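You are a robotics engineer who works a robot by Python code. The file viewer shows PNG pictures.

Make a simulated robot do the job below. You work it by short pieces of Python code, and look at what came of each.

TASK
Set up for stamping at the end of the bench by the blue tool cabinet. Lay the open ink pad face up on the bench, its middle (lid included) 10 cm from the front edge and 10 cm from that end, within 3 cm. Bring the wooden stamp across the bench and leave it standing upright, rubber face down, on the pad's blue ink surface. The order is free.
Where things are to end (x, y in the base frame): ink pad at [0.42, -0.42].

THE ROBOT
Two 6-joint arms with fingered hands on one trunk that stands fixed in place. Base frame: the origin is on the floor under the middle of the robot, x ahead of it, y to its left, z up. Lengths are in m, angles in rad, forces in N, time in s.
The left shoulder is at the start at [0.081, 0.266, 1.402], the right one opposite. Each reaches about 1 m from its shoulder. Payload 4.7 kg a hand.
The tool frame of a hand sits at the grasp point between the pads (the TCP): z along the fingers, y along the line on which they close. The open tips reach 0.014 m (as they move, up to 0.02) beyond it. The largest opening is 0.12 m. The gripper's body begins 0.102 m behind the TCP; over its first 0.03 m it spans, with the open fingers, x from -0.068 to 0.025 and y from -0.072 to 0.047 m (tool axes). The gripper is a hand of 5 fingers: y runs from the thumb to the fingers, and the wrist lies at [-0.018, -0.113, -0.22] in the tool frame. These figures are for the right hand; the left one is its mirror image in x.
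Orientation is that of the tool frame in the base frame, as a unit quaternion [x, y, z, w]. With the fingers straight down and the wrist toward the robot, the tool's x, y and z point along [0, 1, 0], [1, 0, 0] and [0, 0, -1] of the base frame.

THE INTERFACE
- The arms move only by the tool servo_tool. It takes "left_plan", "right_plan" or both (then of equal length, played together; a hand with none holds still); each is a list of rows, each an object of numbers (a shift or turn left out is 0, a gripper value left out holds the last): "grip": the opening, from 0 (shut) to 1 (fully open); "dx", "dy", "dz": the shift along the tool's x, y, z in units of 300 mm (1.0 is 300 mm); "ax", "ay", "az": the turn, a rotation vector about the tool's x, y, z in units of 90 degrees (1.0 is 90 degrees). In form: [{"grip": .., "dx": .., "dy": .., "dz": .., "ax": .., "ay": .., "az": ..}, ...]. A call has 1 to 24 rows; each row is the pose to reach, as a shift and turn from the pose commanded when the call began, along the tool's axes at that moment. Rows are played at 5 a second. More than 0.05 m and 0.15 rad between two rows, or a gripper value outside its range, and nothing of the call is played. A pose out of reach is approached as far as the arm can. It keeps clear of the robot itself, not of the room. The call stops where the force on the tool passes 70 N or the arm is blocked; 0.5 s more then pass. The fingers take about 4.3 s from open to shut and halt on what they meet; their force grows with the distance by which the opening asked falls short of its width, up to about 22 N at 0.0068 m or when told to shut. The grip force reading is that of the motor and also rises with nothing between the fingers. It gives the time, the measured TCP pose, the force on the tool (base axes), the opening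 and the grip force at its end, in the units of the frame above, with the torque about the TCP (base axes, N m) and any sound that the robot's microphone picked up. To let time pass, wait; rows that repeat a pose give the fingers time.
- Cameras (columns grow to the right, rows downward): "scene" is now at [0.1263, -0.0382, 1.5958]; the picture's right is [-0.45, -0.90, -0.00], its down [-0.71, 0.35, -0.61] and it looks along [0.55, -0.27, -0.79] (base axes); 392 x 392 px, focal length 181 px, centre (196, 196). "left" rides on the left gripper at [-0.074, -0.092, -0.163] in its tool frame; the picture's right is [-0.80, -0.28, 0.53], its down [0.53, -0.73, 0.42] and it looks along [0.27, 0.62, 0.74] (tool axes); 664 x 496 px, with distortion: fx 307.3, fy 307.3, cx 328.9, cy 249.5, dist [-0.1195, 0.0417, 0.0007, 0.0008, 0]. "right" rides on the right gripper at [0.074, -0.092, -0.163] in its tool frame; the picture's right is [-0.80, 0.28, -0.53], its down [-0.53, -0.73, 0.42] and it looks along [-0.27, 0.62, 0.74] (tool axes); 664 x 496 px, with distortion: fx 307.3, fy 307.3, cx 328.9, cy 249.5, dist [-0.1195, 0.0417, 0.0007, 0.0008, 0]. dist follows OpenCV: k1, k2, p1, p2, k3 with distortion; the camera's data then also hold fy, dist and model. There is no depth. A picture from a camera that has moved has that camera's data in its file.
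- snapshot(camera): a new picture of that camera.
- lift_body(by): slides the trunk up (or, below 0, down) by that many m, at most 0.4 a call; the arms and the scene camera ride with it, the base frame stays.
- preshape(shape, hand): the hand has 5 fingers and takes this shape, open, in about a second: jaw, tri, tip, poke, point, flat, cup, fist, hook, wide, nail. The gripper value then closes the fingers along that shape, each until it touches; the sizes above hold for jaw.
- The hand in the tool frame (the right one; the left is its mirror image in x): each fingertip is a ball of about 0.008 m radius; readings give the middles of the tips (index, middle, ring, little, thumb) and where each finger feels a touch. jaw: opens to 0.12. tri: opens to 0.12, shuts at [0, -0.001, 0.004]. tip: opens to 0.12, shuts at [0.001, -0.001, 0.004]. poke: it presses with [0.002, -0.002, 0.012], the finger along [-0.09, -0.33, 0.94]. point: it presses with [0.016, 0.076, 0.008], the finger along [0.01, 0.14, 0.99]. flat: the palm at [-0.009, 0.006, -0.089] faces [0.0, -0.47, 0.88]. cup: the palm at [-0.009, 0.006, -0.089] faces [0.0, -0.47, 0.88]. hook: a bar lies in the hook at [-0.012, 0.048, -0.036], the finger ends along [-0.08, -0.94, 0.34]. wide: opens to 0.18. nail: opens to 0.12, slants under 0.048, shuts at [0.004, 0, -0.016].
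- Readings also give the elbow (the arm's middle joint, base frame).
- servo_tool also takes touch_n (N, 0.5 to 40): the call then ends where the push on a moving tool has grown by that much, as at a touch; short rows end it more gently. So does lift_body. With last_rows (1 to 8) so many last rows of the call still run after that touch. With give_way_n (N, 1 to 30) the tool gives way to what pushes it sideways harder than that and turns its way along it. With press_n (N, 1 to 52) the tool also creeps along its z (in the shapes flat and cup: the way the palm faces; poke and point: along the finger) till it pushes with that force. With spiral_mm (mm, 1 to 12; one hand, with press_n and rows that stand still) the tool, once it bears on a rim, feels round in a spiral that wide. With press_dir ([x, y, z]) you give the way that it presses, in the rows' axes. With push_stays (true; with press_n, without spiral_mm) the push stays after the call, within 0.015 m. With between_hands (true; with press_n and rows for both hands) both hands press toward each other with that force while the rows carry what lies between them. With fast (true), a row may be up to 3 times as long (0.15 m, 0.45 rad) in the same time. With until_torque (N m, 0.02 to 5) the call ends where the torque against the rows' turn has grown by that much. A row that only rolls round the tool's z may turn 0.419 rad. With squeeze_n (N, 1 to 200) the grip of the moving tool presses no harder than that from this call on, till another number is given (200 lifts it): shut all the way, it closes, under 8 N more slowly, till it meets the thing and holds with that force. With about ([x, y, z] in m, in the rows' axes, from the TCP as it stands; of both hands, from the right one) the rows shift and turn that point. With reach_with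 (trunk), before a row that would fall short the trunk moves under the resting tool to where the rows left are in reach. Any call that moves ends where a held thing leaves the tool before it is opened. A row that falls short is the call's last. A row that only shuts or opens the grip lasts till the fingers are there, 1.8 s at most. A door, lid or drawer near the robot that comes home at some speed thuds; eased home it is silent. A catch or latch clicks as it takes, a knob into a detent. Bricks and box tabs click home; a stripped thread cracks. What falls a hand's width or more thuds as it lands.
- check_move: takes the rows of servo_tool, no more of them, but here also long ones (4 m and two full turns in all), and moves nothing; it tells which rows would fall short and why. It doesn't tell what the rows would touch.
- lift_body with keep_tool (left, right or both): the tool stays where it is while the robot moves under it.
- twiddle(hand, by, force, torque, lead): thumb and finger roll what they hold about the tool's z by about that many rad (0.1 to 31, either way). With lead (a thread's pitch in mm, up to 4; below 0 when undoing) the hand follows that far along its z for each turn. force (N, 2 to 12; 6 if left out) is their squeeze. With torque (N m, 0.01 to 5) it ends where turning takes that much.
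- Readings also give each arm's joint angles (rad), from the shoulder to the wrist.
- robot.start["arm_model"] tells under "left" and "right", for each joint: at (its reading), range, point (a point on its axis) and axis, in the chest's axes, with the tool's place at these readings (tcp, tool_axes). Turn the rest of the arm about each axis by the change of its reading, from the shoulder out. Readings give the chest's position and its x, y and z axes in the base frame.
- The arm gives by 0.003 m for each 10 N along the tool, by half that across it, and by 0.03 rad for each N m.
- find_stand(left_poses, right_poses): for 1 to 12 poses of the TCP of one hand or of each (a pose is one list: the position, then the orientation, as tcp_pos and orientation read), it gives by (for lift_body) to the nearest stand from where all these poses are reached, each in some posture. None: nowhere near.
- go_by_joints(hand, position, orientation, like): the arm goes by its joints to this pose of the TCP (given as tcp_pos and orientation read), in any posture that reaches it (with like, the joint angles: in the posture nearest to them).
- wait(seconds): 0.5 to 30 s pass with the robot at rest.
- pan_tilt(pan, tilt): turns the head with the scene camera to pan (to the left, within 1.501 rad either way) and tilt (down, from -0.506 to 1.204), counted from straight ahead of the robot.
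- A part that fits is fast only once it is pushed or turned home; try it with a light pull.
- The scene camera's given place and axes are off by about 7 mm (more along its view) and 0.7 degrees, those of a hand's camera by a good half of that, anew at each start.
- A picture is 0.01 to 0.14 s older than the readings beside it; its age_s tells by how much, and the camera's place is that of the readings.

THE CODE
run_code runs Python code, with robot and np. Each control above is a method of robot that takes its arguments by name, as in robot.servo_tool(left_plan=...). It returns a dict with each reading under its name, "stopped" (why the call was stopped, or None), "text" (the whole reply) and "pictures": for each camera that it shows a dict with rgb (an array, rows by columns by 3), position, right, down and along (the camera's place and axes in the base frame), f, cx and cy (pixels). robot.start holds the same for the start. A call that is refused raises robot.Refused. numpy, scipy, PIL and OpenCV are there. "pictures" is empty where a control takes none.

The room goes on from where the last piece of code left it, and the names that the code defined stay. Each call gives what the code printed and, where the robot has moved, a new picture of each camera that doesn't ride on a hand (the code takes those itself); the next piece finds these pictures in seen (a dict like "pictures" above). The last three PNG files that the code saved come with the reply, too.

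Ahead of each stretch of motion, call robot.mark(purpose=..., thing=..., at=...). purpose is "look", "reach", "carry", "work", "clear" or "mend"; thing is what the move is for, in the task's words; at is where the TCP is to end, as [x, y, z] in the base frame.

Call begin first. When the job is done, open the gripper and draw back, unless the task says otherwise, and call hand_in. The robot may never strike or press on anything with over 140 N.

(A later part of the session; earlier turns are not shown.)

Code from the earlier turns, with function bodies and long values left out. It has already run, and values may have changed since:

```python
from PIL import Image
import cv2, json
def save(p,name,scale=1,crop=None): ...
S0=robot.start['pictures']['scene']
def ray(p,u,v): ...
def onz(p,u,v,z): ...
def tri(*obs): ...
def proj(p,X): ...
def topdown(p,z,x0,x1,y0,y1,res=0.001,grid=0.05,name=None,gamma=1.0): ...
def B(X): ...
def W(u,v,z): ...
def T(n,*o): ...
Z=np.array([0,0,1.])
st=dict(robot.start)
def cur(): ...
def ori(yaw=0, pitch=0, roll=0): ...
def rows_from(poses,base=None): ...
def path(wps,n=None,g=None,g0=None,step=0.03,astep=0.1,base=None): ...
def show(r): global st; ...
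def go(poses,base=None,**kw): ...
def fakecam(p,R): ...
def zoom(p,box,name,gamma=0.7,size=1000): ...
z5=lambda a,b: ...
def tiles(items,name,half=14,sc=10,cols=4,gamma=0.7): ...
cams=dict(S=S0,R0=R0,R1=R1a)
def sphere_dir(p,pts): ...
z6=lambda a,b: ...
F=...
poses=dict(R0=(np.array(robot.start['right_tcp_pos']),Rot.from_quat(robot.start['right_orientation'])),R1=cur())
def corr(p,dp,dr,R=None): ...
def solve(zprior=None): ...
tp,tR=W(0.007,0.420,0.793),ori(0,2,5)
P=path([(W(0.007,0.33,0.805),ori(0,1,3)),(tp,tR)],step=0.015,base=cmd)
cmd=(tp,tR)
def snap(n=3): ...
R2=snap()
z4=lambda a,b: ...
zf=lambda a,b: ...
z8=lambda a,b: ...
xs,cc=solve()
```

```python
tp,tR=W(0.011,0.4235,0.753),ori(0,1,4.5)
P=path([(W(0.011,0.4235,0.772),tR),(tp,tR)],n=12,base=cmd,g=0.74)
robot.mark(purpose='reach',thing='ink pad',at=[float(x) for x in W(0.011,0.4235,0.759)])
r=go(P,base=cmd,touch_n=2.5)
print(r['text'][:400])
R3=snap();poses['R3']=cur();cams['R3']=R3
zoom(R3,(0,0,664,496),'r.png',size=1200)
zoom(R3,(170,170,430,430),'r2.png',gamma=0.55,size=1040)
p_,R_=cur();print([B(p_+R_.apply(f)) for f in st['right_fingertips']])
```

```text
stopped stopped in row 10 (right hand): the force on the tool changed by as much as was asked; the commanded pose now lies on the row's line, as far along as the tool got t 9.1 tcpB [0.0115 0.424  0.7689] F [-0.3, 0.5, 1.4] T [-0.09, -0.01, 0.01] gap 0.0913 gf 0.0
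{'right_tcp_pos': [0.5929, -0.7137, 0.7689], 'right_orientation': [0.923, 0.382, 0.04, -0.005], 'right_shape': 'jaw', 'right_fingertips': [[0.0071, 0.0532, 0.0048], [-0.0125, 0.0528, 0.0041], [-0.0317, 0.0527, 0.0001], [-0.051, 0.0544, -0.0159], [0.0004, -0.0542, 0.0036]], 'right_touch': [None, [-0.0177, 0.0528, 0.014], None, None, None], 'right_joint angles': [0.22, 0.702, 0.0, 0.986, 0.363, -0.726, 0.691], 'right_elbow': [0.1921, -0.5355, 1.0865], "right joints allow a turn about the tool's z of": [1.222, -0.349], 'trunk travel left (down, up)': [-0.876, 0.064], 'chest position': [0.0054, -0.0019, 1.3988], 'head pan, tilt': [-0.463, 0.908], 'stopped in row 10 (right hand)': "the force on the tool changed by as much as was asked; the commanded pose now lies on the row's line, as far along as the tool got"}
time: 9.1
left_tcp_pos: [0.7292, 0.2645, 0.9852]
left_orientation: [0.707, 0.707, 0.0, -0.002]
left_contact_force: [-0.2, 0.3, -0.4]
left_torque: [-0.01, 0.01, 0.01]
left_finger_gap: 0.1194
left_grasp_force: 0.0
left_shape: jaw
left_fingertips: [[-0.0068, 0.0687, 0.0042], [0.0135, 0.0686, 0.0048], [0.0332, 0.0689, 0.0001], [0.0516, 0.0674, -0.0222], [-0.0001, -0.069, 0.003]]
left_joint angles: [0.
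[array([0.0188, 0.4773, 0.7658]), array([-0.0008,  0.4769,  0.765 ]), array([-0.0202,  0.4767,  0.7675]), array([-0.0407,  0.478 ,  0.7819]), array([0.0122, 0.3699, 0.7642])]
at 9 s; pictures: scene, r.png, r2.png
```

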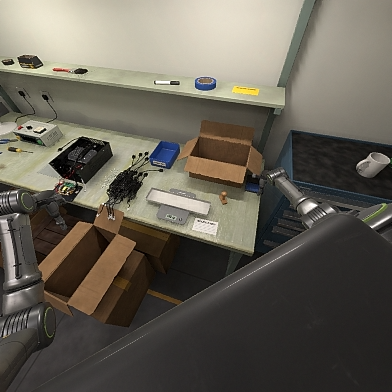

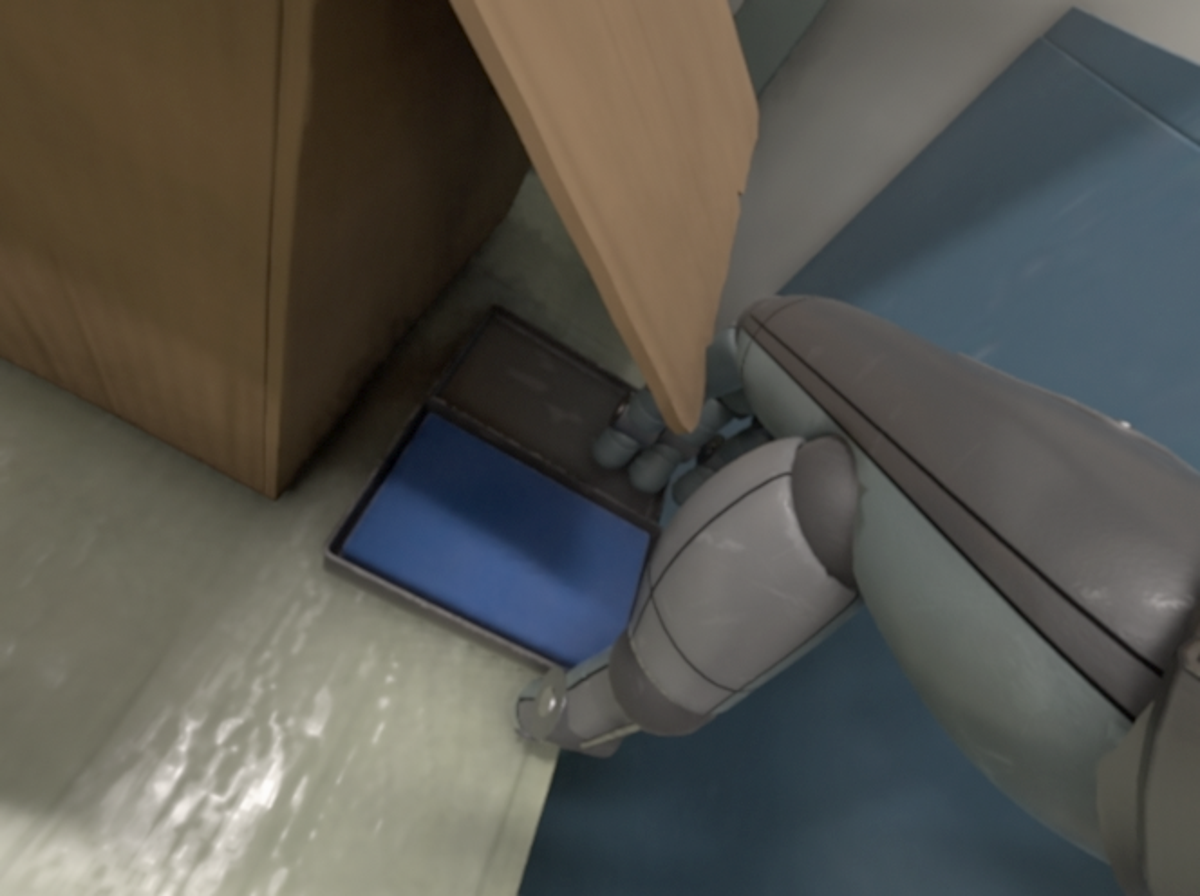

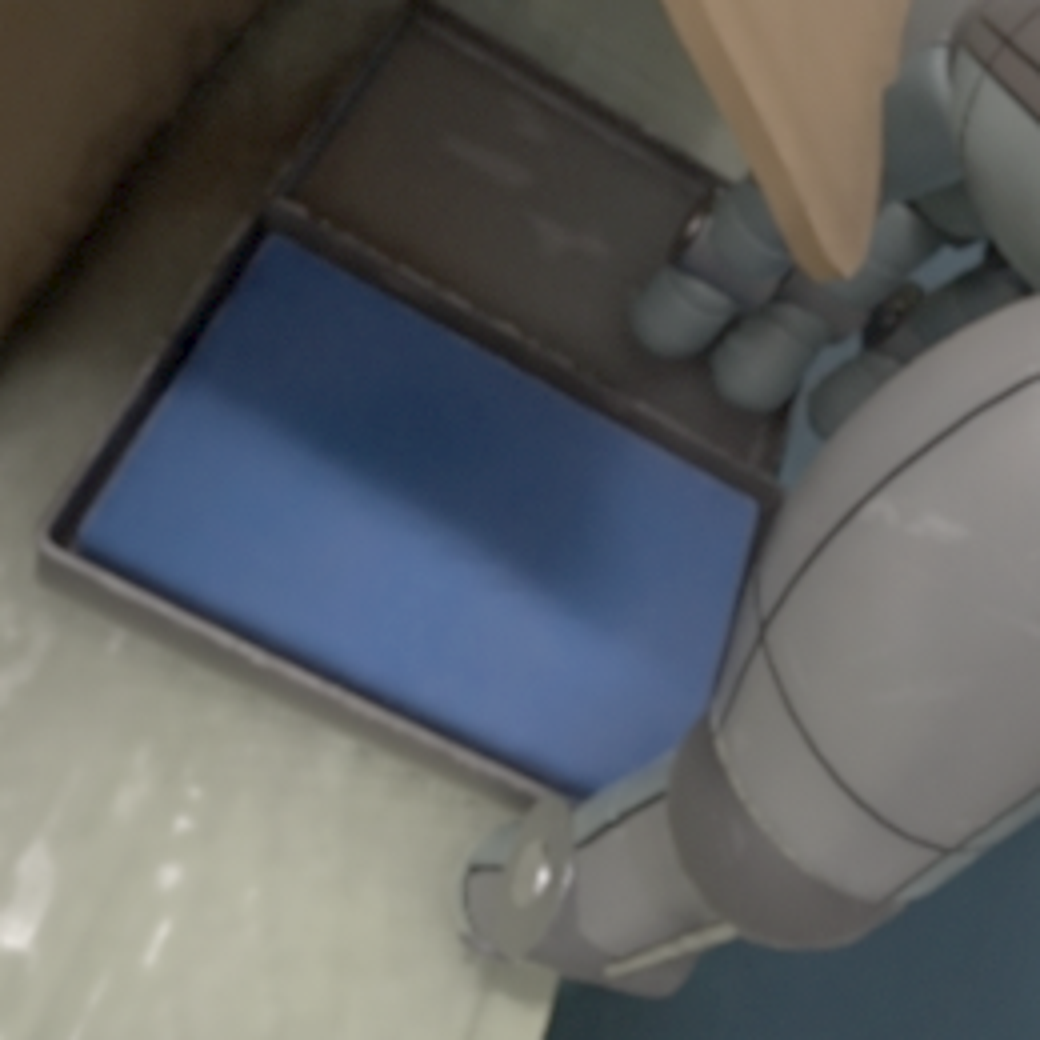

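```python
F['botFR']['R3']=zf(275,501);F['sflapF']['R3']=z4(835,283);F['padFLb']['R3']=z4(38,576);F['cabBL']['R3']=zf(1073,7)
F['padFLt']['R3']=z4(46,541);F['padBLt']['R3']=z4(266,208);F['blueBL']['R3']=z4(273,233);F['blueFL']['R3']=z4(75,538);F['lidBL']['R3']=zf(496,307);F['mark1']['R3']=z4(565,240)
xs,cc=solve()
tiles([(cams[c],*uv,n+' '+c) for n,o in F.items() for c,uv in o.items() if c in('R1','R2','R3') and 'R3' in o],'t.png',half=10,sc=10,cols=6,gamma=0.5)
```

```text
cost 98.02900631391451 64 [-0.0023  0.0023  0.0062 -0.0019 -0.0063 -0.0148 -0.0019  0.0001  0.0003
  0.0144  0.0067  0.0029  0.7464] [0.0039 0.0037 0.004  0.0039 0.0044 0.0033 0.0011 0.0012 0.0015 0.0023
 0.003  0.002  0.0023]
corner [-0.0053  0.0034  0.7467] [0.0012 0.0016 0.0025]
card1 [0.1905 0.0414 0.7467] [0.0016 0.0017 0.0025]
card2 [0.1952 0.1184 0.7465] [0.0018 0.0016 0.0025]
card3 [0.3173 0.0352 0.7465] [0.0019 0.0019 0.0025]
card4 [0.3224 0.1108 0.7462] [0.0021 0.0018 0.0025]
knob [0.2046 0.2739 0.8042] [0.0031 0.0012 0.0037]
fflap [0.1189 0.3015 0.8949] [0.0037 0.0021 0.0033]
topFR [0.1161 0.4042 0.9133] [0.0044 0.0035 0.0024]
sflapF [0.0354 0.4068 0.8592] [0.0012 0.0018 0.002 ]
botFR [0.1165 0.3982 0.7464] [0.0012 0.0012 0.0023]
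padFLb [0.0916 0.3861 0.7461] [0.0011 0.0012 0.0022]
cabBL [-0.0993  0.7873  0.9594] [0.0027 0.0051 0.0019]
padFLt [0.0917 0.3876 0.7576] [0.0012 0.0012 0.0025]
padBLt [0.0923 0.4577 0.7553] [0.0019 0.0018 0.0033]
blueBL [0.089  0.4546 0.7533] [0.0019 0.0018 0.0033]
blueFL [0.0885 0.3896 0.7573] [0.0012 0.0013 0.0026]
lidBL [0.0921 0.5331 0.7451] [0.0036 0.0031 0.0045]
mark1 [0.0393 0.4979 0.7412] [0.0022 0.0031 0.0042]
mark2 [0.0184 0.4926 0.7429] [0.0021 0.0033 0.0042]
sflapB [0.032  0.6266 0.8529] [0.012  0.0149 0.0067]
at 9 s; pictures: t.png
```

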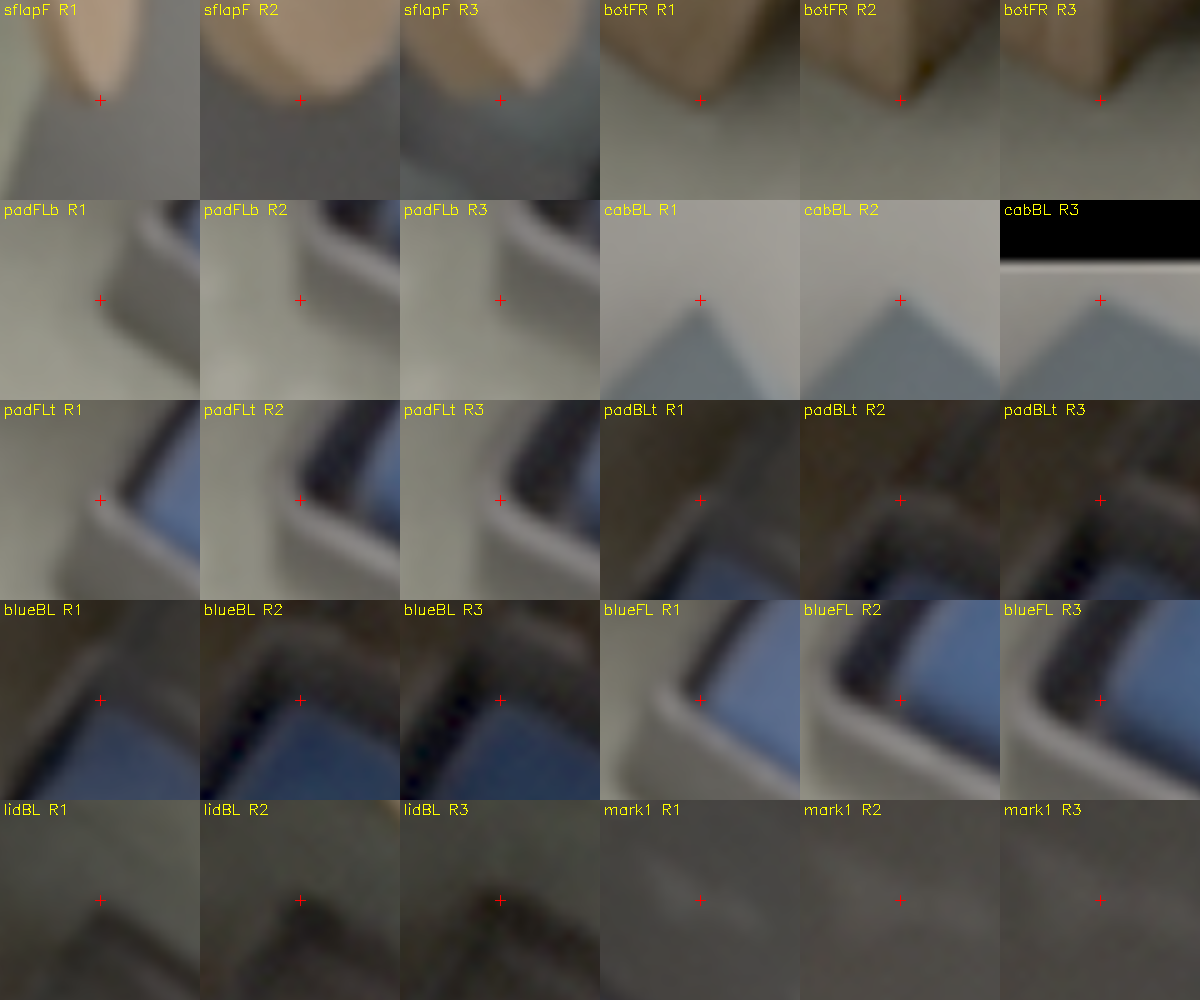

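```python
R3=snap(8);cams['R3']=R3
p_,R_=cur()
a=(np.clip(R3['rgb']/110.,0,1)**0.7*255).astype(np.uint8)
x0,y0,sc=300,200,9
im=np.array(Image.fromarray(a).crop((x0,y0,x0+115,y0+115)).resize((115*sc,115*sc),Image.BICUBIC))
for cam,col in((R3,(255,0,0)),(cc['R3'],(0,255,0))):
    for f in st['right_fingertips'][:3]:
        X=p_+R_.apply(f);uv=(proj(cam,X)[0]-[x0,y0])*sc;d=(X-cam['position'])@cam['along']
        cv2.circle(im,(int(uv[0]),int(uv[1])),int(sc*307*0.008/d),col,1)
    uv=(proj(cam,p_+R_.apply([-0.0177,0.0528,0.014]))[0]-[x0,y0])*sc;cv2.drawMarker(im,(int(uv[0]),int(uv[1])),col)
Image.fromarray(im).save('r.png')
for dz in (0.756,0.76,0.764,0.768):
    print(dz,*[B(onz(cc['R3'],*z4(*q),dz))[:2] for q in [(41,543),(266,203),(782,487),(545,795)]])
```

```text
0.756 [0.0931 0.3875] [0.0932 0.4571] [-0.0144  0.4587] [0.0113 0.387 ]
0.76 [0.0926 0.3862] [0.0927 0.4543] [-0.0124  0.4558] [0.0126 0.3857]
0.764 [0.0922 0.3849] [0.0922 0.4514] [-0.0104  0.4529] [0.014  0.3844]
0.768 [0.0917 0.3836] [0.0918 0.4486] [-0.0085  0.45  ] [0.0154 0.3831]
at 9 s; pictures: r.png
```

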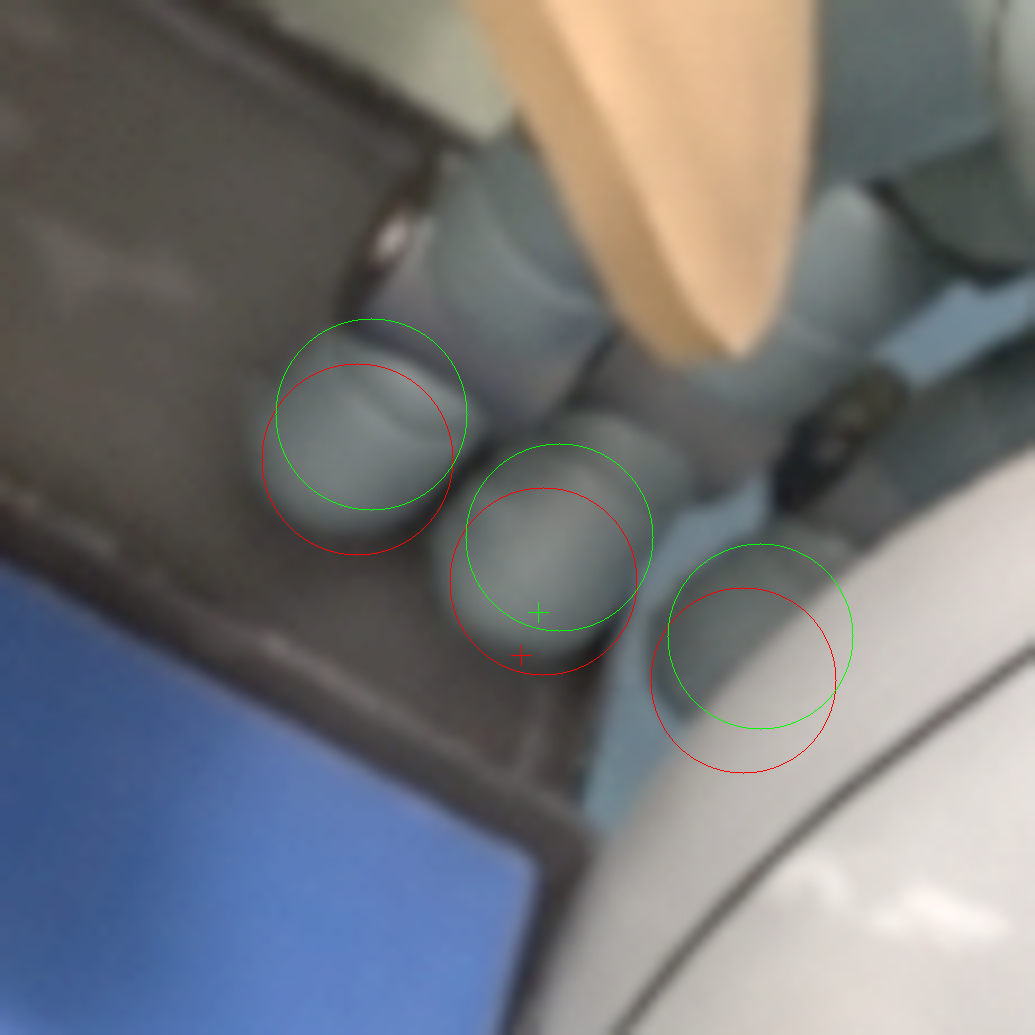

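```python
cmd=(W(0.011,0.4235,0.768),cmd[1])
tp,tR=W(0.0118,0.4225,0.7657),ori(0,3,4.0)
P=path([(tp,tR)],n=3,base=cmd,g=0.66,g0=0.75)+[(tp,tR,0.48)]
robot.mark(purpose='reach',thing='ink pad',at=[float(x) for x in tp])
r=go(P,base=cmd,squeeze_n=12);cmd=(tp,tR)
R4=snap();poses['R4']=cur()
zoom(R4,(170,170,430,430),'r2.png',gamma=0.55,size=1040)
p_,R_=cur();print([B(p_+R_.apply(f)) for f in st['right_fingertips']])
print([None if f is None else B(p_+R_.apply(f)) for f in r.get('right_touch',[])])
```

```text
stopped None t 10.9 tcpB [0.0119 0.4221 0.7671] F [0.2, -1.2, 3.2] T [-0.2, -0.12, 0.0] gap 0.0674 gf 12.1
{'right_tcp_pos': [0.5919, -0.7121, 0.7671], 'right_orientation': [0.923, 0.383, 0.036, 0.008], 'right_shape': 'jaw', 'right_fingertips': [[0.0073, 0.0428, 0.0048], [-0.0132, 0.044, 0.0046], [-0.0321, 0.0367, -0.0001], [-0.0512, 0.0384, -0.0141], [0.001, -0.044, 0.0042]], 'right_touch': [[0.0072, 0.0377, 0.0074], [-0.0147, 0.0414, 0.0108], [-0.027, 0.0326, 0.0005], None, [0.0004, -0.0363, 0.0038]], 'right_joint angles': [0.213, 0.691, 0.0, 0.998, 0.309, -0.719, 0.719], 'right_elbow': [0.1905, -0.5322, 1.086], "right joints allow a turn about the tool's z of": [1.222, -0.349], 'trunk travel left (down, up)': [-0.876, 0.064], 'chest position': [0.0051, -0.0015, 1.3989], 'head pan, tilt': [-0.463, 0.908]}
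[array([0.0195, 0.4651, 0.7646]), array([-0.001 ,  0.4663,  0.7636]), array([-0.0202,  0.4589,  0.7668]), array([-0.0401,  0.46  ,  0.7797]), array([0.0131, 0.3784, 0.7611])]
[array([0.0195, 0.4601, 0.7618]), array([-0.0021,  0.464 ,  0.7572]), array([-0.015 ,  0.4548,  0.7664]), None, array([0.0125, 0.386 , 0.7618])]
at 11 s; pictures: scene, r2.png
```

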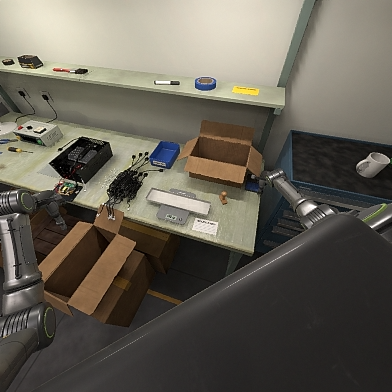

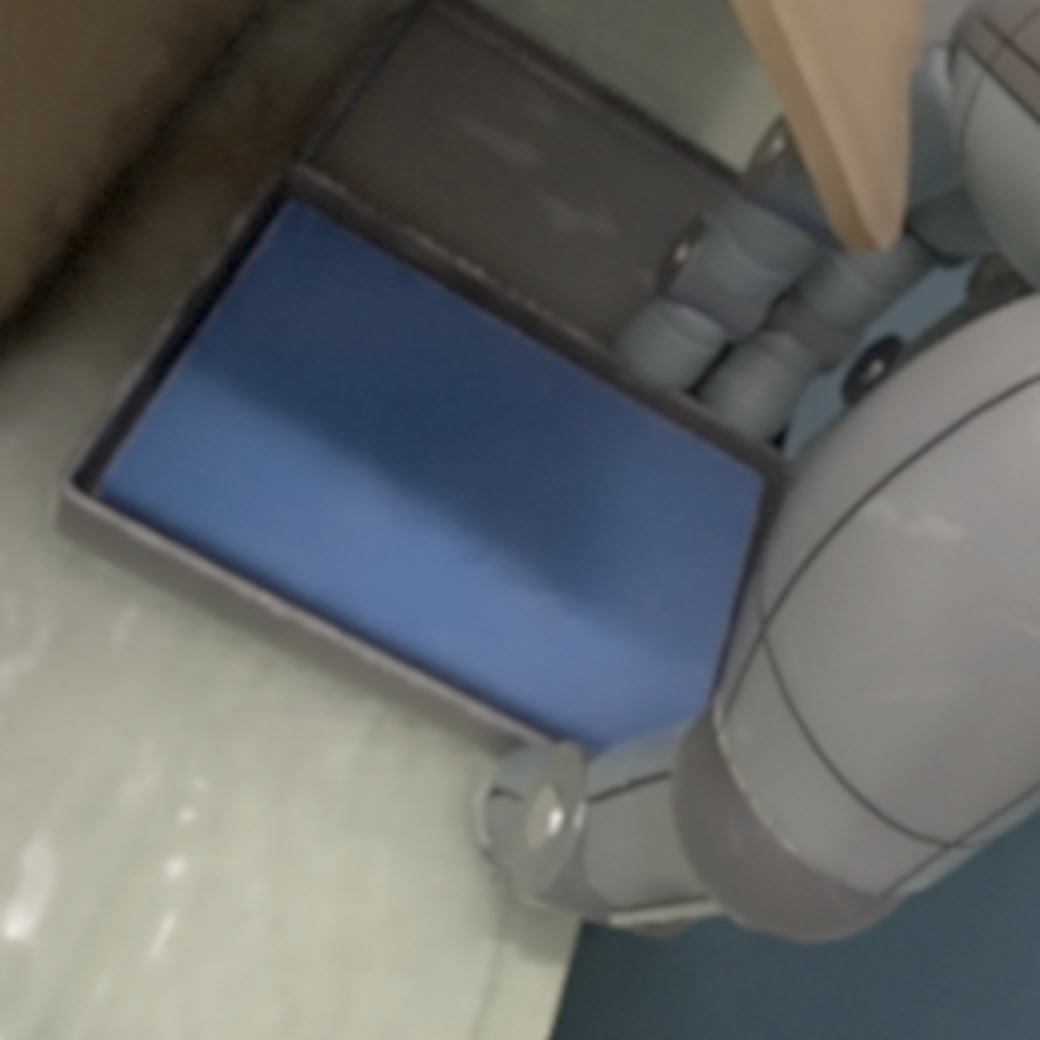

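```python
gR=cmd[1]
tp=W(0.02,0.27,0.783)
P=path([(W(0.011,0.405,0.774),gR),(W(0.011,0.33,0.782),gR),(tp,gR)],step=0.015,base=cmd)
robot.mark(purpose='carry',thing='ink pad',at=[float(x) for x in W(0.071,0.062,0.766)])
r=go(P,base=cmd);cmd=(tp,gR)
R5=snap();poses['R5']=cur()
zoom(R5,(0,0,664,496),'r.png',size=1200)
zoom(R5,(170,170,430,430),'r2.png',gamma=0.55,size=1040)
```

```text
stopped None t 13.9 tcpB [0.0185 0.2693 0.7862] F [0.8, 0.1, -0.2] T [-0.02, 0.03, -0.02] gap 0.0669 gf 11.3
{'right_tcp_pos': [0.4885, -0.5994, 0.7862], 'right_orientation': [0.923, 0.383, 0.034, 0.005], 'right_shape': 'jaw', 'right_fingertips': [[0.0073, 0.0428, 0.0048], [-0.0132, 0.044, 0.0046], [-0.0321, 0.0367, -0.0001], [-0.0512, 0.0384, -0.0141], [0.001, -0.044, 0.0042]], 'right_touch': [[0.0074, 0.0366, 0.0051], [-0.0134, 0.0386, 0.0092], None, None, [0.0013, -0.0367, 0.0044]], 'right_joint angles': [-0.112, 0.62, 0.0, 1.623, 0.113, -1.012, 0.965], 'right_elbow': [0.0558, -0.5131, 1.0472], "right joints allow a turn about the tool's z of": [2.443, -3.316], 'trunk travel left (down, up)': [-0.876, 0.064], 'chest position': [0.0042, -0.001, 1.3992], 'head pan, tilt': [-0.463, 0.908]}
at 14 s; pictures: scene, r.png, r2.png
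```

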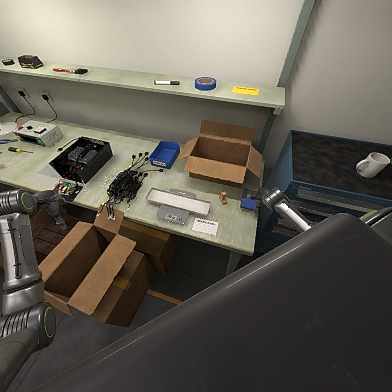

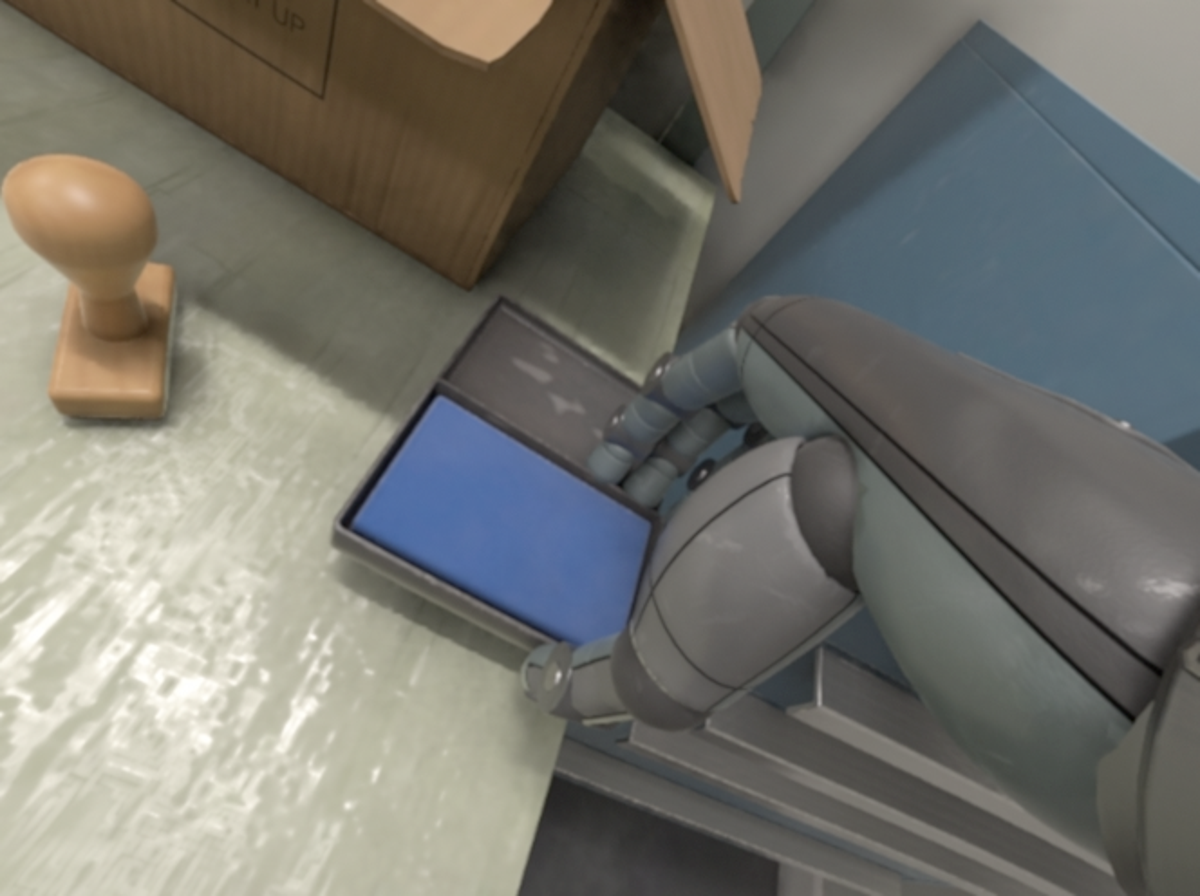

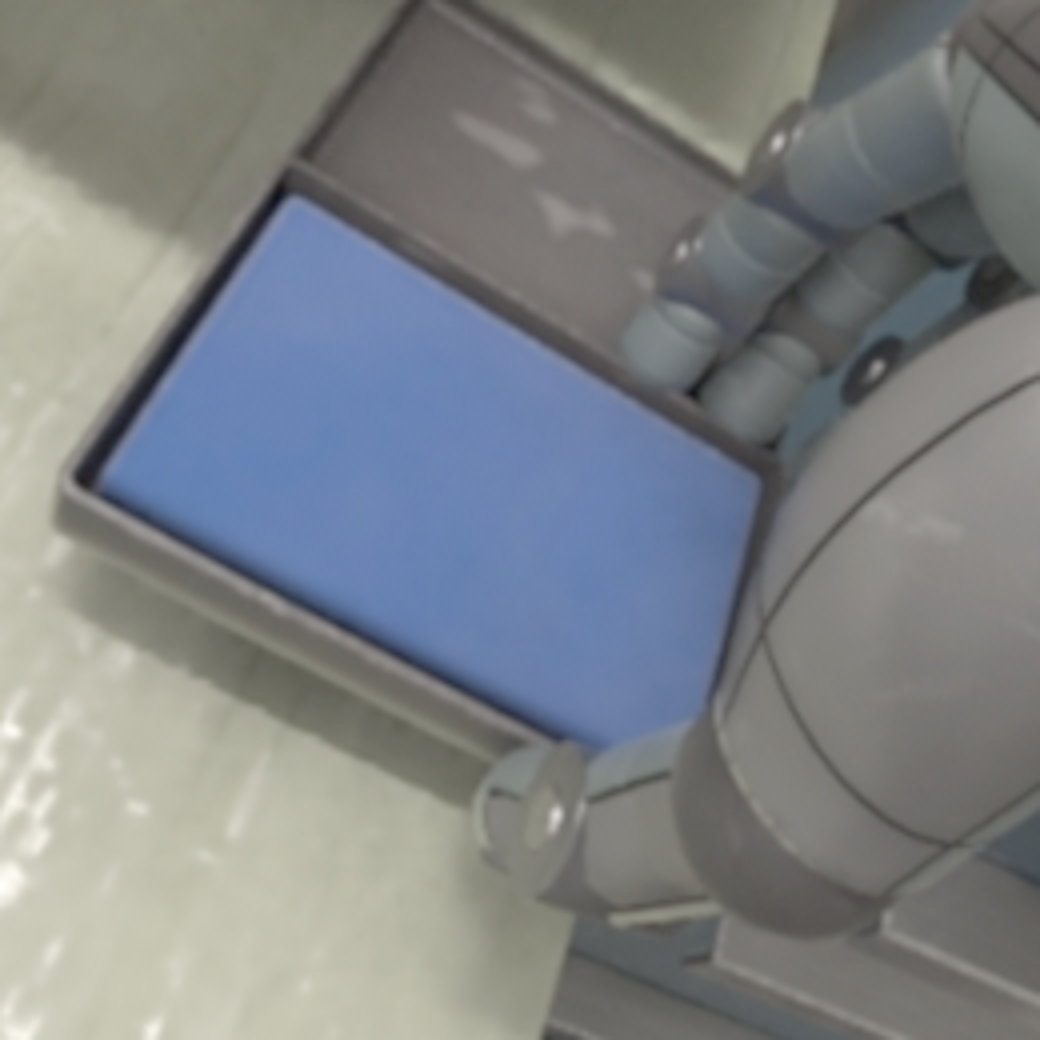

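```python
tp=W(0.072,0.064,0.772)
P=path([(W(0.062,0.10,0.783),gR),(tp,gR)],step=0.022,base=cmd)
ck=robot.check_move(right_plan=rows_from(P+[(tp-0.01*Z,gR,None)],cmd))['text'];print(ck)
assert ck.startswith('every row')
robot.mark(purpose='carry',thing='ink pad',at=[float(x) for x in W(0.072,0.064,0.766)])
r=go(P,base=cmd);cmd=(tp,gR)
P=[(tp-Z*d,gR,None) for d in np.arange(1,7)*0.002]
r=go(P,base=cmd,touch_n=2.0)
R6=snap();poses['R6']=cur()
zoom(R6,(0,0,664,496),'r.png',size=1200)
```

```text
every row is in reach
right fingertips at the last pose, as now bent (base frame): [[0.416, -0.441, 0.764], [0.403, -0.456, 0.763], [0.384, -0.465, 0.767], [0.371, -0.48, 0.78], [0.351, -0.385, 0.762]]
stopped None t 17.9 tcpB [0.0704 0.0648 0.7784] F [0.6, -1.3, -0.6] T [0.0, 0.03, -0.01] gap 0.0668 gf 12.0
{'right_tcp_pos': [0.3806, -0.4181, 0.7784], 'right_orientation': [0.923, 0.383, 0.034, 0.004], 'right_shape': 'jaw', 'right_fingertips': [[0.0073, 0.0428, 0.0048], [-0.013, 0.0433, 0.004], [-0.032, 0.0359, -0.0008], [-0.0512, 0.0384, -0.0141], [0.0016, -0.0431, 0.0052]], 'right_touch': [[0.0069, 0.0372, 0.0048], [-0.013, 0.038, 0.0074], None, None, [0.0009, -0.0364, 0.0047]], 'right_joint angles': [-0.358, 0.182, 0.0, 2.012, -0.264, -1.141, 0.86], 'right_elbow': [-0.0549, -0.3403, 0.9943], "right joints allow a turn about the tool's z of": [1.222, -3.142], 'trunk travel left (down, up)': [-0.876, 0.064], 'chest position': [0.0037, -0.0008, 1.398], 'head pan, tilt': [-0.463, 0.908]}
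stopped stopped in row 6 (right hand): the force on the tool changed by as much as was asked; the commanded pose now lies on the row's line, as far along as the tool got t 19.9 tcpB [0.0709 0.0631 0.7676] F [0.6, 0.9, 0.6] T [-0.15, -0.1, 0.01] gap 0.0678 gf 12.4
{'right_tcp_pos': [0.3797, -0.4165, 0.7676], 'right_orientation': [0.923, 0.383, 0.035, 0.006], 'right_shape': 'jaw', 'right_fingertips': [[0.0073, 0.0428, 0.0048], [-0.013, 0.0433, 0.004], [-0.032, 0.0359, -0.0008], [-0.0512, 0.0384, -0.0141], [0.0015, -0.0431, 0.0039]], 'right_touch': [[0.0066, 0.0371, 0.007], [-0.0134, 0.0381, 0.0067], [-0.026, 0.0317, 0.0007], None, [0.0013, -0.0356, 0.004]], 'right_joint angles': [-0.361, 0.173, 0.0, 1.984, -0.278, -1.107, 0.867], 'right_elbow': [-0.0567, -0.3336, 0.9958], "right joints allow a turn about the tool's z of": [1.396, -3.142], 'trunk travel left (down, up)': [-0.876, 0.064], 'chest position': [0.0036, -0.0006, 1.3979], 'head pan, tilt': [-0.463, 0.908], 'stopped in row 6 (right hand)': "the force on the tool changed by as much as was asked; the commanded pose now lies on the row's line, as far along as the tool got"}
at 20 s; pictures: scene, r.png
```

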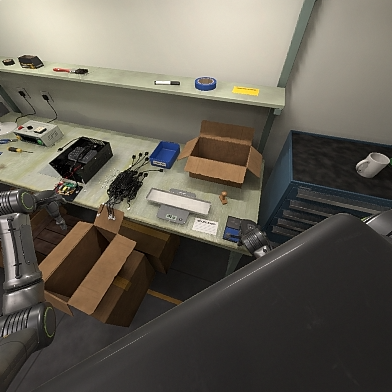

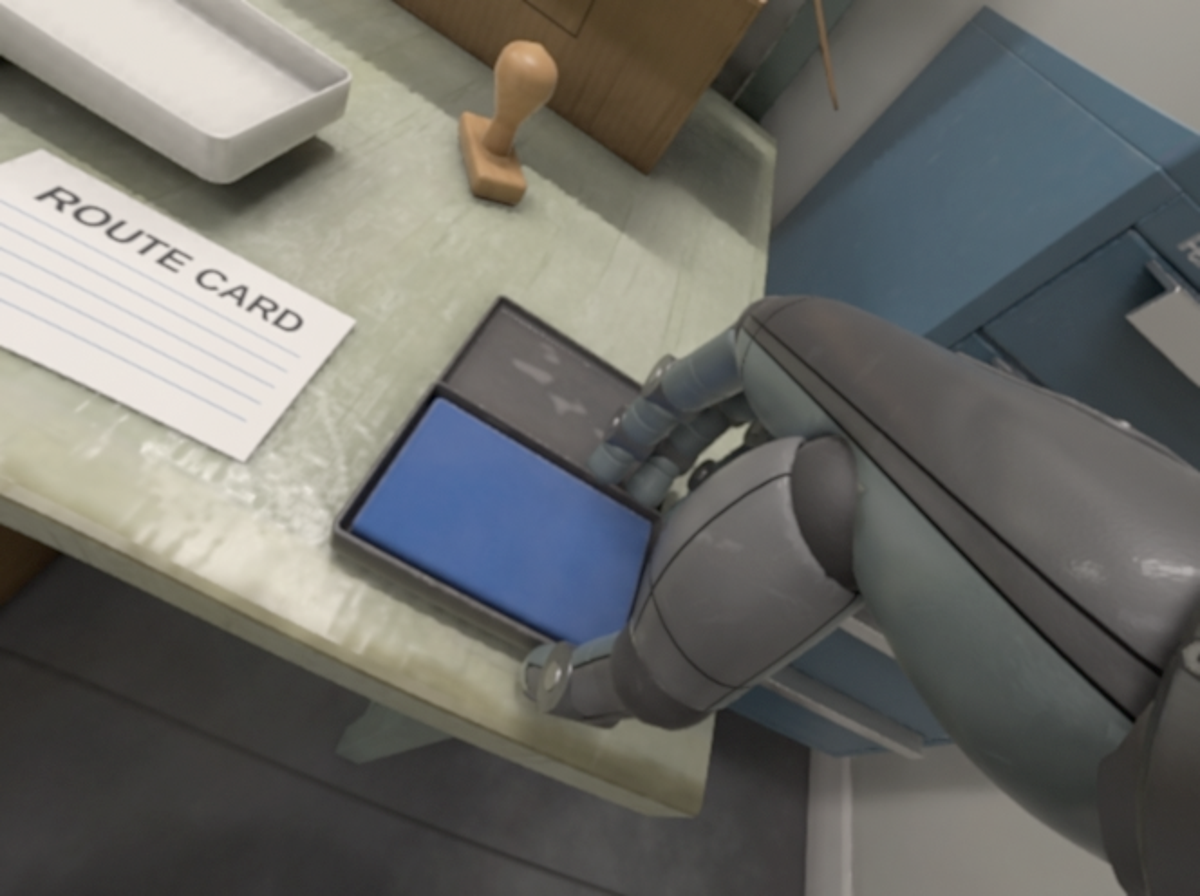

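```python
cams['R5']=R5;cams['R6']=R6
zoom(R6,(225,10,345,130),'a.png',size=960)
zoom(R5,(0,75,160,235),'b.png',size=960)
F['botFR']['R5']=zf(470,291);F['botFR']['R6']=zf(649,174)
F['cabBL']['R5']=zf(980,21);F['cabBL']['R6']=zf(985,5)
F['card1']['R6']=zf(245,462);F['card2']['R6']=zf(356,321);F['card4']['R6']=zf(41,149)
F['fflap']['R5']=zf(487,63)
tiles([(cams[c],*uv,n+' '+c) for n,o in F.items() for c,uv in o.items() if c in('R5','R6')],'t.png',half=10,sc=10,cols=4,gamma=0.7)
xs,cc=solve(zprior=0.752)
```

```text
cost 115.44036835962972 81 [-0.0014  0.0024  0.0057 -0.0032 -0.0067 -0.0146 -0.0008 -0.0021 -0.0015
  0.0092  0.0064  0.0033  0.7511] [0.0038 0.0036 0.0038 0.0038 0.0042 0.0029 0.001  0.001  0.001  0.0016
 0.0024 0.0014 0.0009]
corner [-0.0047  0.0027  0.7513] [0.0011 0.0013 0.0013]
card1 [0.1905 0.0413 0.7515] [0.001  0.001  0.0013]
card2 [0.1949 0.117  0.751 ] [0.0012 0.0011 0.0012]
card3 [0.3168 0.0345 0.7511] [0.0016 0.0016 0.0013]
card4 [0.3216 0.1103 0.751 ] [0.0015 0.001  0.0013]
knob [0.2041 0.2716 0.8088] [0.0028 0.001  0.0033]
fflap [0.1208 0.3033 0.8947] [0.0015 0.0012 0.0013]
topFR [0.1171 0.4026 0.9161] [0.0043 0.0033 0.002 ]
sflapF [0.0367 0.4041 0.8623] [0.0011 0.0016 0.0015]
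botFR [0.1169 0.3963 0.7502] [0.0009 0.001  0.0011]
padFLb [0.0923 0.3842 0.7506] [0.0009 0.001  0.0012]
cabBL [-0.0984  0.784   0.9634] [0.0025 0.0047 0.0012]
padFLt [0.0925 0.3859 0.761 ] [0.0011 0.001  0.0021]
padBLt [0.093  0.4553 0.7594] [0.0019 0.0016 0.0029]
blueBL [0.0897 0.4523 0.7574] [0.0018 0.0016 0.0029]
blueFL [0.0893 0.3879 0.7608] [0.0011 0.0011 0.0021]
lidBL [0.0927 0.53   0.7499] [0.0035 0.003  0.0041]
mark1 [0.0405 0.4949 0.746 ] [0.0021 0.0029 0.0037]
mark2 [0.0197 0.4898 0.7477] [0.002  0.0032 0.0038]
sflapB [0.0339 0.6144 0.8599] [0.0114 0.0143 0.006 ]
at 20 s; pictures: a.png, b.png, t.png
```

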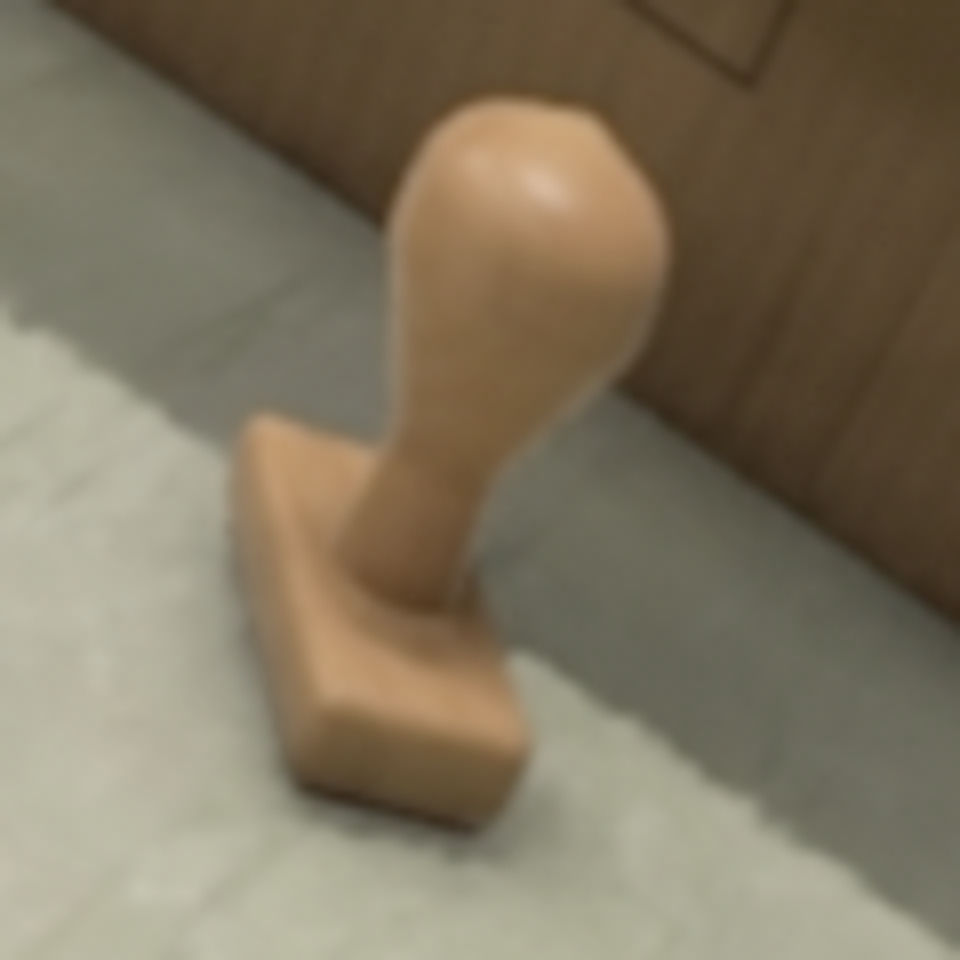

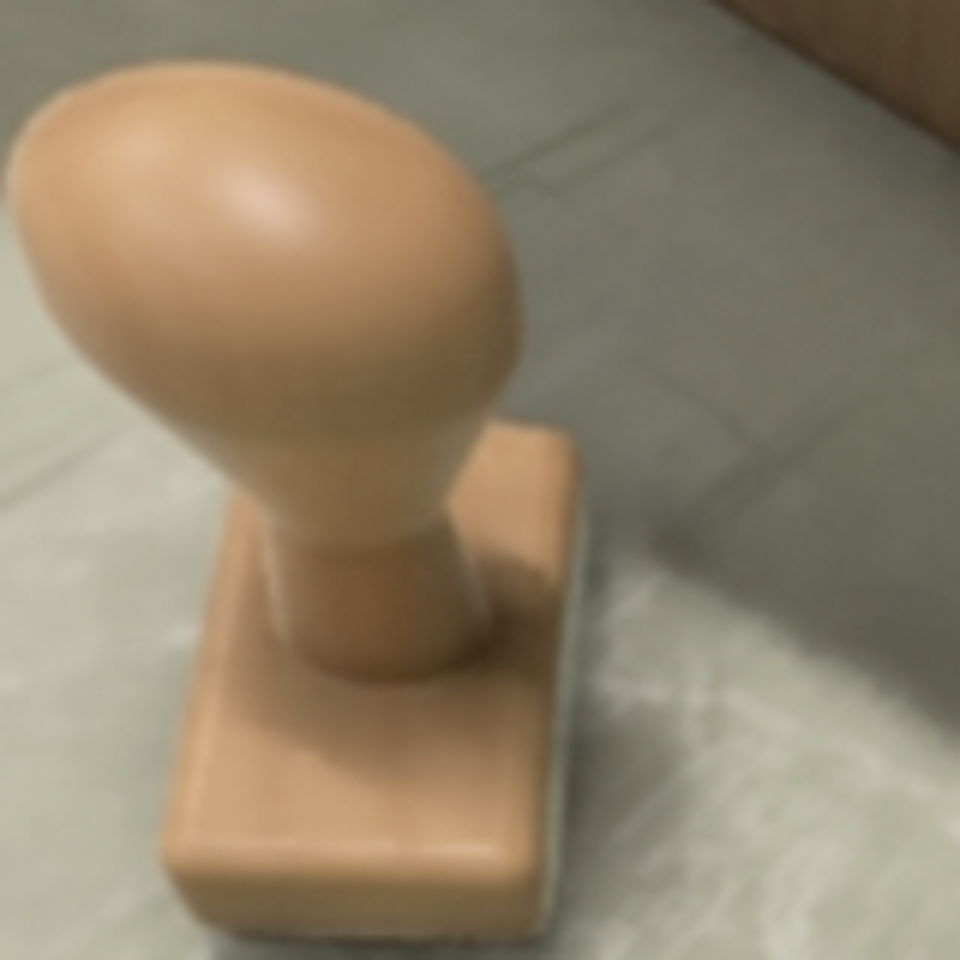

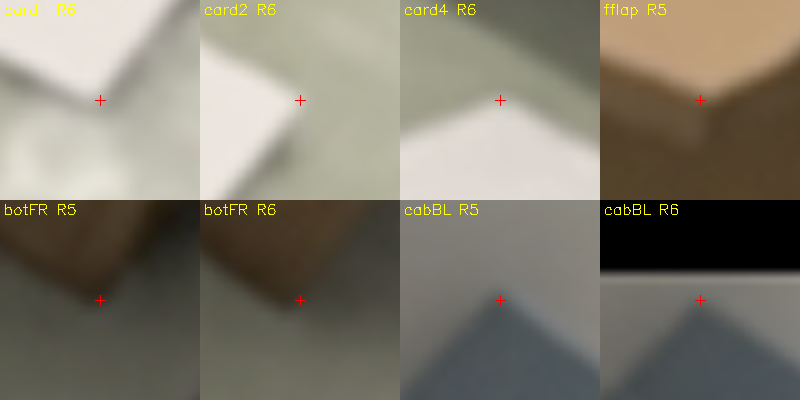

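```python
za=lambda a,b:(225+a/8,10+b/8);zb_=lambda a,b:(a/6,75+b/6)
c5,c6=cc['R5'],cc['R6']
k6,a6=sphere_dir(c6,[za(*q) for q in [(386,260),(398,190),(440,120),(500,96),(590,108),(650,185),(671,255),(645,340)]])
k5,a5=sphere_dir(c5,[zb_(*q) for q in [(5,190),(30,120),(100,75),(200,60),(330,83),(440,145),(505,240),(523,330),(50,315)]])
K=T('knob',(c5,*k5),(c6,*k6));print('r',np.linalg.norm(K-c5['position'])*np.sin(a5),np.linalg.norm(K-c6['position'])*np.sin(a6))
A=T('near R top',(c5,*zb_(535,868)),(c6,*za(525,748)))
Bq=T('near L top',(c5,*zb_(162,862)),(c6,*za(318,705)))
zt=(A[2]+Bq[2])/2
Cq=onz(c5,*zb_(572,425),zt);D=onz(c6,*za(250,410),zt)
print(Cq,D,(A+Bq+Cq+D)/4,np.degrees(np.arctan2(*(Cq-A)[[1,0]])),np.degrees(np.arctan2(*(D-Bq)[[1,0]])),np.linalg.norm(Cq-A),np.linalg.norm(A-Bq))
for n,q,z in [('FLb',(332,545),.751),('lidBL',(502,295),.756),('baseBR',(664,513),.762),('blueFL',(351,528),.76),('blueBL',(439,394),.76),('blueBR',(652,521),.76),('front edge',(300,628),.751),('front edge',(0,478),.751),('corner',(703,783),.751),('end',(766,280),.751)]:
    print(n,B(onz(c6,*zf(*q),z)))
print('tray',B(onz(c6,*zf(351,75),.80)),B(onz(c6,*zf(218,138),.80)),B(onz(cc['R0'],351/1.5,250/1.5,.80)),B(onz(cc['R0'],266/1.5,253/1.5,.80)))
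```

```text
knob [ 0.622  -0.4704  0.808 ] [0.2041 0.2725 0.808 ] [0.0006, 0.0006]
r 0.01603690671880154 0.01652706378968491
near R top [ 0.5914 -0.4793  0.761 ] [0.1761 0.2572 0.761 ] [0.0002, 0.0002]
near L top [ 0.5949 -0.4507  0.7612] [0.1988 0.2394 0.7612] [0.0005, 0.0005]
[ 0.6521 -0.4894  0.7611] [ 0.6562 -0.4626  0.7611] [ 0.6237 -0.4705  0.7611] -9.420389793124654 -11.025287858732051 0.06150543616665146 0.02886520983060922
FLb [0.1528 0.031  0.751 ]
lidBL [0.1523 0.1727 0.756 ]
baseBR [0.0461 0.1033 0.762 ]
blueFL [0.1499 0.0354 0.76  ]
blueBL [0.1501 0.0991 0.76  ]
blueBR [0.0497 0.098  0.76  ]
front edge [0.1475 0.0041 0.751 ]
front edge [0.2368 0.0044 0.751 ]
corner [-0.0012  0.0118  0.751 ]
end [-0.001  0.363  0.751]
tray [0.2525 0.1899 0.8   ] [0.2529 0.1126 0.8   ] [0.2516 0.2041 0.8   ] [0.2482 0.116  0.8   ]
at 20 s; pictures: none, as the robot has not moved
```

```python
def ontoolx(key,uv,x):
    p_,R_=poses[key];o,d=ray(cc[key],*uv);o=R_.inv().apply(o-p_);d=R_.inv().apply(d);return o+d*(x-o[0])/d[0]
for n,uv,xx in [('idx DIP',z4(683,258),(0.014,0.017)),('idx PIP',z4(775,150),(0.017,0.02)),('idx MCP top',zf(760,300),(0.015,0.022)),('ring DIP',z4(872,370),(-0.026,-0.023)),('ring PIP',z4(995,283),(-0.024,-0.021))]:
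    print(n,[ontoolx('R5',uv,x) for x in xx])
for n,uv,xx in [('idx DIP',(310+250/7,170+350/7),(0.014,0.017)),('idx PIP',(310+372/7,170+255/7),(0.017,0.02))]:
    print('open',n,[ontoolx('R0',uv,x) for x in xx])
# side view of the open hand from the first scene picture, on tool plane x=-0.005
p_,R_=poses['R0']
ys=np.arange(0.12,-0.18,-0.0003);zs=np.arange(-0.26,0.04,0.0003)
Zg,Yg=np.meshgrid(zs,ys,indexing='ij')
Pt=np.stack([np.full(Zg.size,-0.005),Yg.ravel(),Zg.ravel()],-1)
uv=(proj(cc['S'],p_+R_.apply(Pt))-0.5).reshape(Zg.shape+(2,)).astype(np.float32)
im=cv2.remap((255*(S0['rgb']/255.)**0.6).astype(np.uint8),uv[...,0],uv[...,1],cv2.INTER_CUBIC)
for y in np.arange(-0.16,0.12,0.02):
    for z in np.arange(-0.24,0.04,0.02): cv2.circle(im,(int((0.12-y)/0.0003),int((z+0.26)/0.0003)),5 if abs(y)+abs(z)<1e-6 else 2,(255,0,0),-1)
Image.fromarray(im).save('a.png')
print('flap edge',[B(onz(cc['R1'],a/2,b/2,0.894)) for a,b in [(470,180),(420,162),(330,105),(270,55),(215,20)]])
print([B(onz(cc['R0'],220+a/4,140+b/4,0.894)) for a,b in [(480,228),(450,165),(422,110),(395,45),(370,0)]])
```

```text
idx DIP [array([ 0.014 ,  0.0535, -0.0084]), array([ 0.017 ,  0.0461, -0.0164])]
idx PIP [array([ 0.017 ,  0.0563, -0.0391]), array([ 0.02  ,  0.0484, -0.0458])]
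idx MCP top [array([ 0.015 ,  0.0528, -0.0888]), array([ 0.022 ,  0.0354, -0.0979])]
ring DIP [array([-0.026 ,  0.0505, -0.0152]), array([-0.023 ,  0.0462, -0.0197])]
ring PIP [array([-0.024 ,  0.051 , -0.0484]), array([-0.021 ,  0.0465, -0.052 ])]
open idx DIP [array([ 0.014 ,  0.073 , -0.0061]), array([ 0.017 ,  0.0648, -0.014 ])]
open idx PIP [array([ 0.017 ,  0.0623, -0.036 ]), array([ 0.02  ,  0.0542, -0.0427])]
flap edge [array([0.1212, 0.3043, 0.894 ]), array([0.1307, 0.2993, 0.894 ]), array([0.1509, 0.2976, 0.894 ]), array([0.1657, 0.2996, 0.894 ]), array([0.1761, 0.2983, 0.894 ])]
[array([0.1275, 0.2998, 0.894 ]), array([0.1548, 0.2991, 0.894 ]), array([0.1796, 0.2976, 0.894 ]), array([0.21  , 0.2987, 0.894 ]), array([0.2317, 0.2965, 0.894 ])]
at 20 s; pictures: a.png
```

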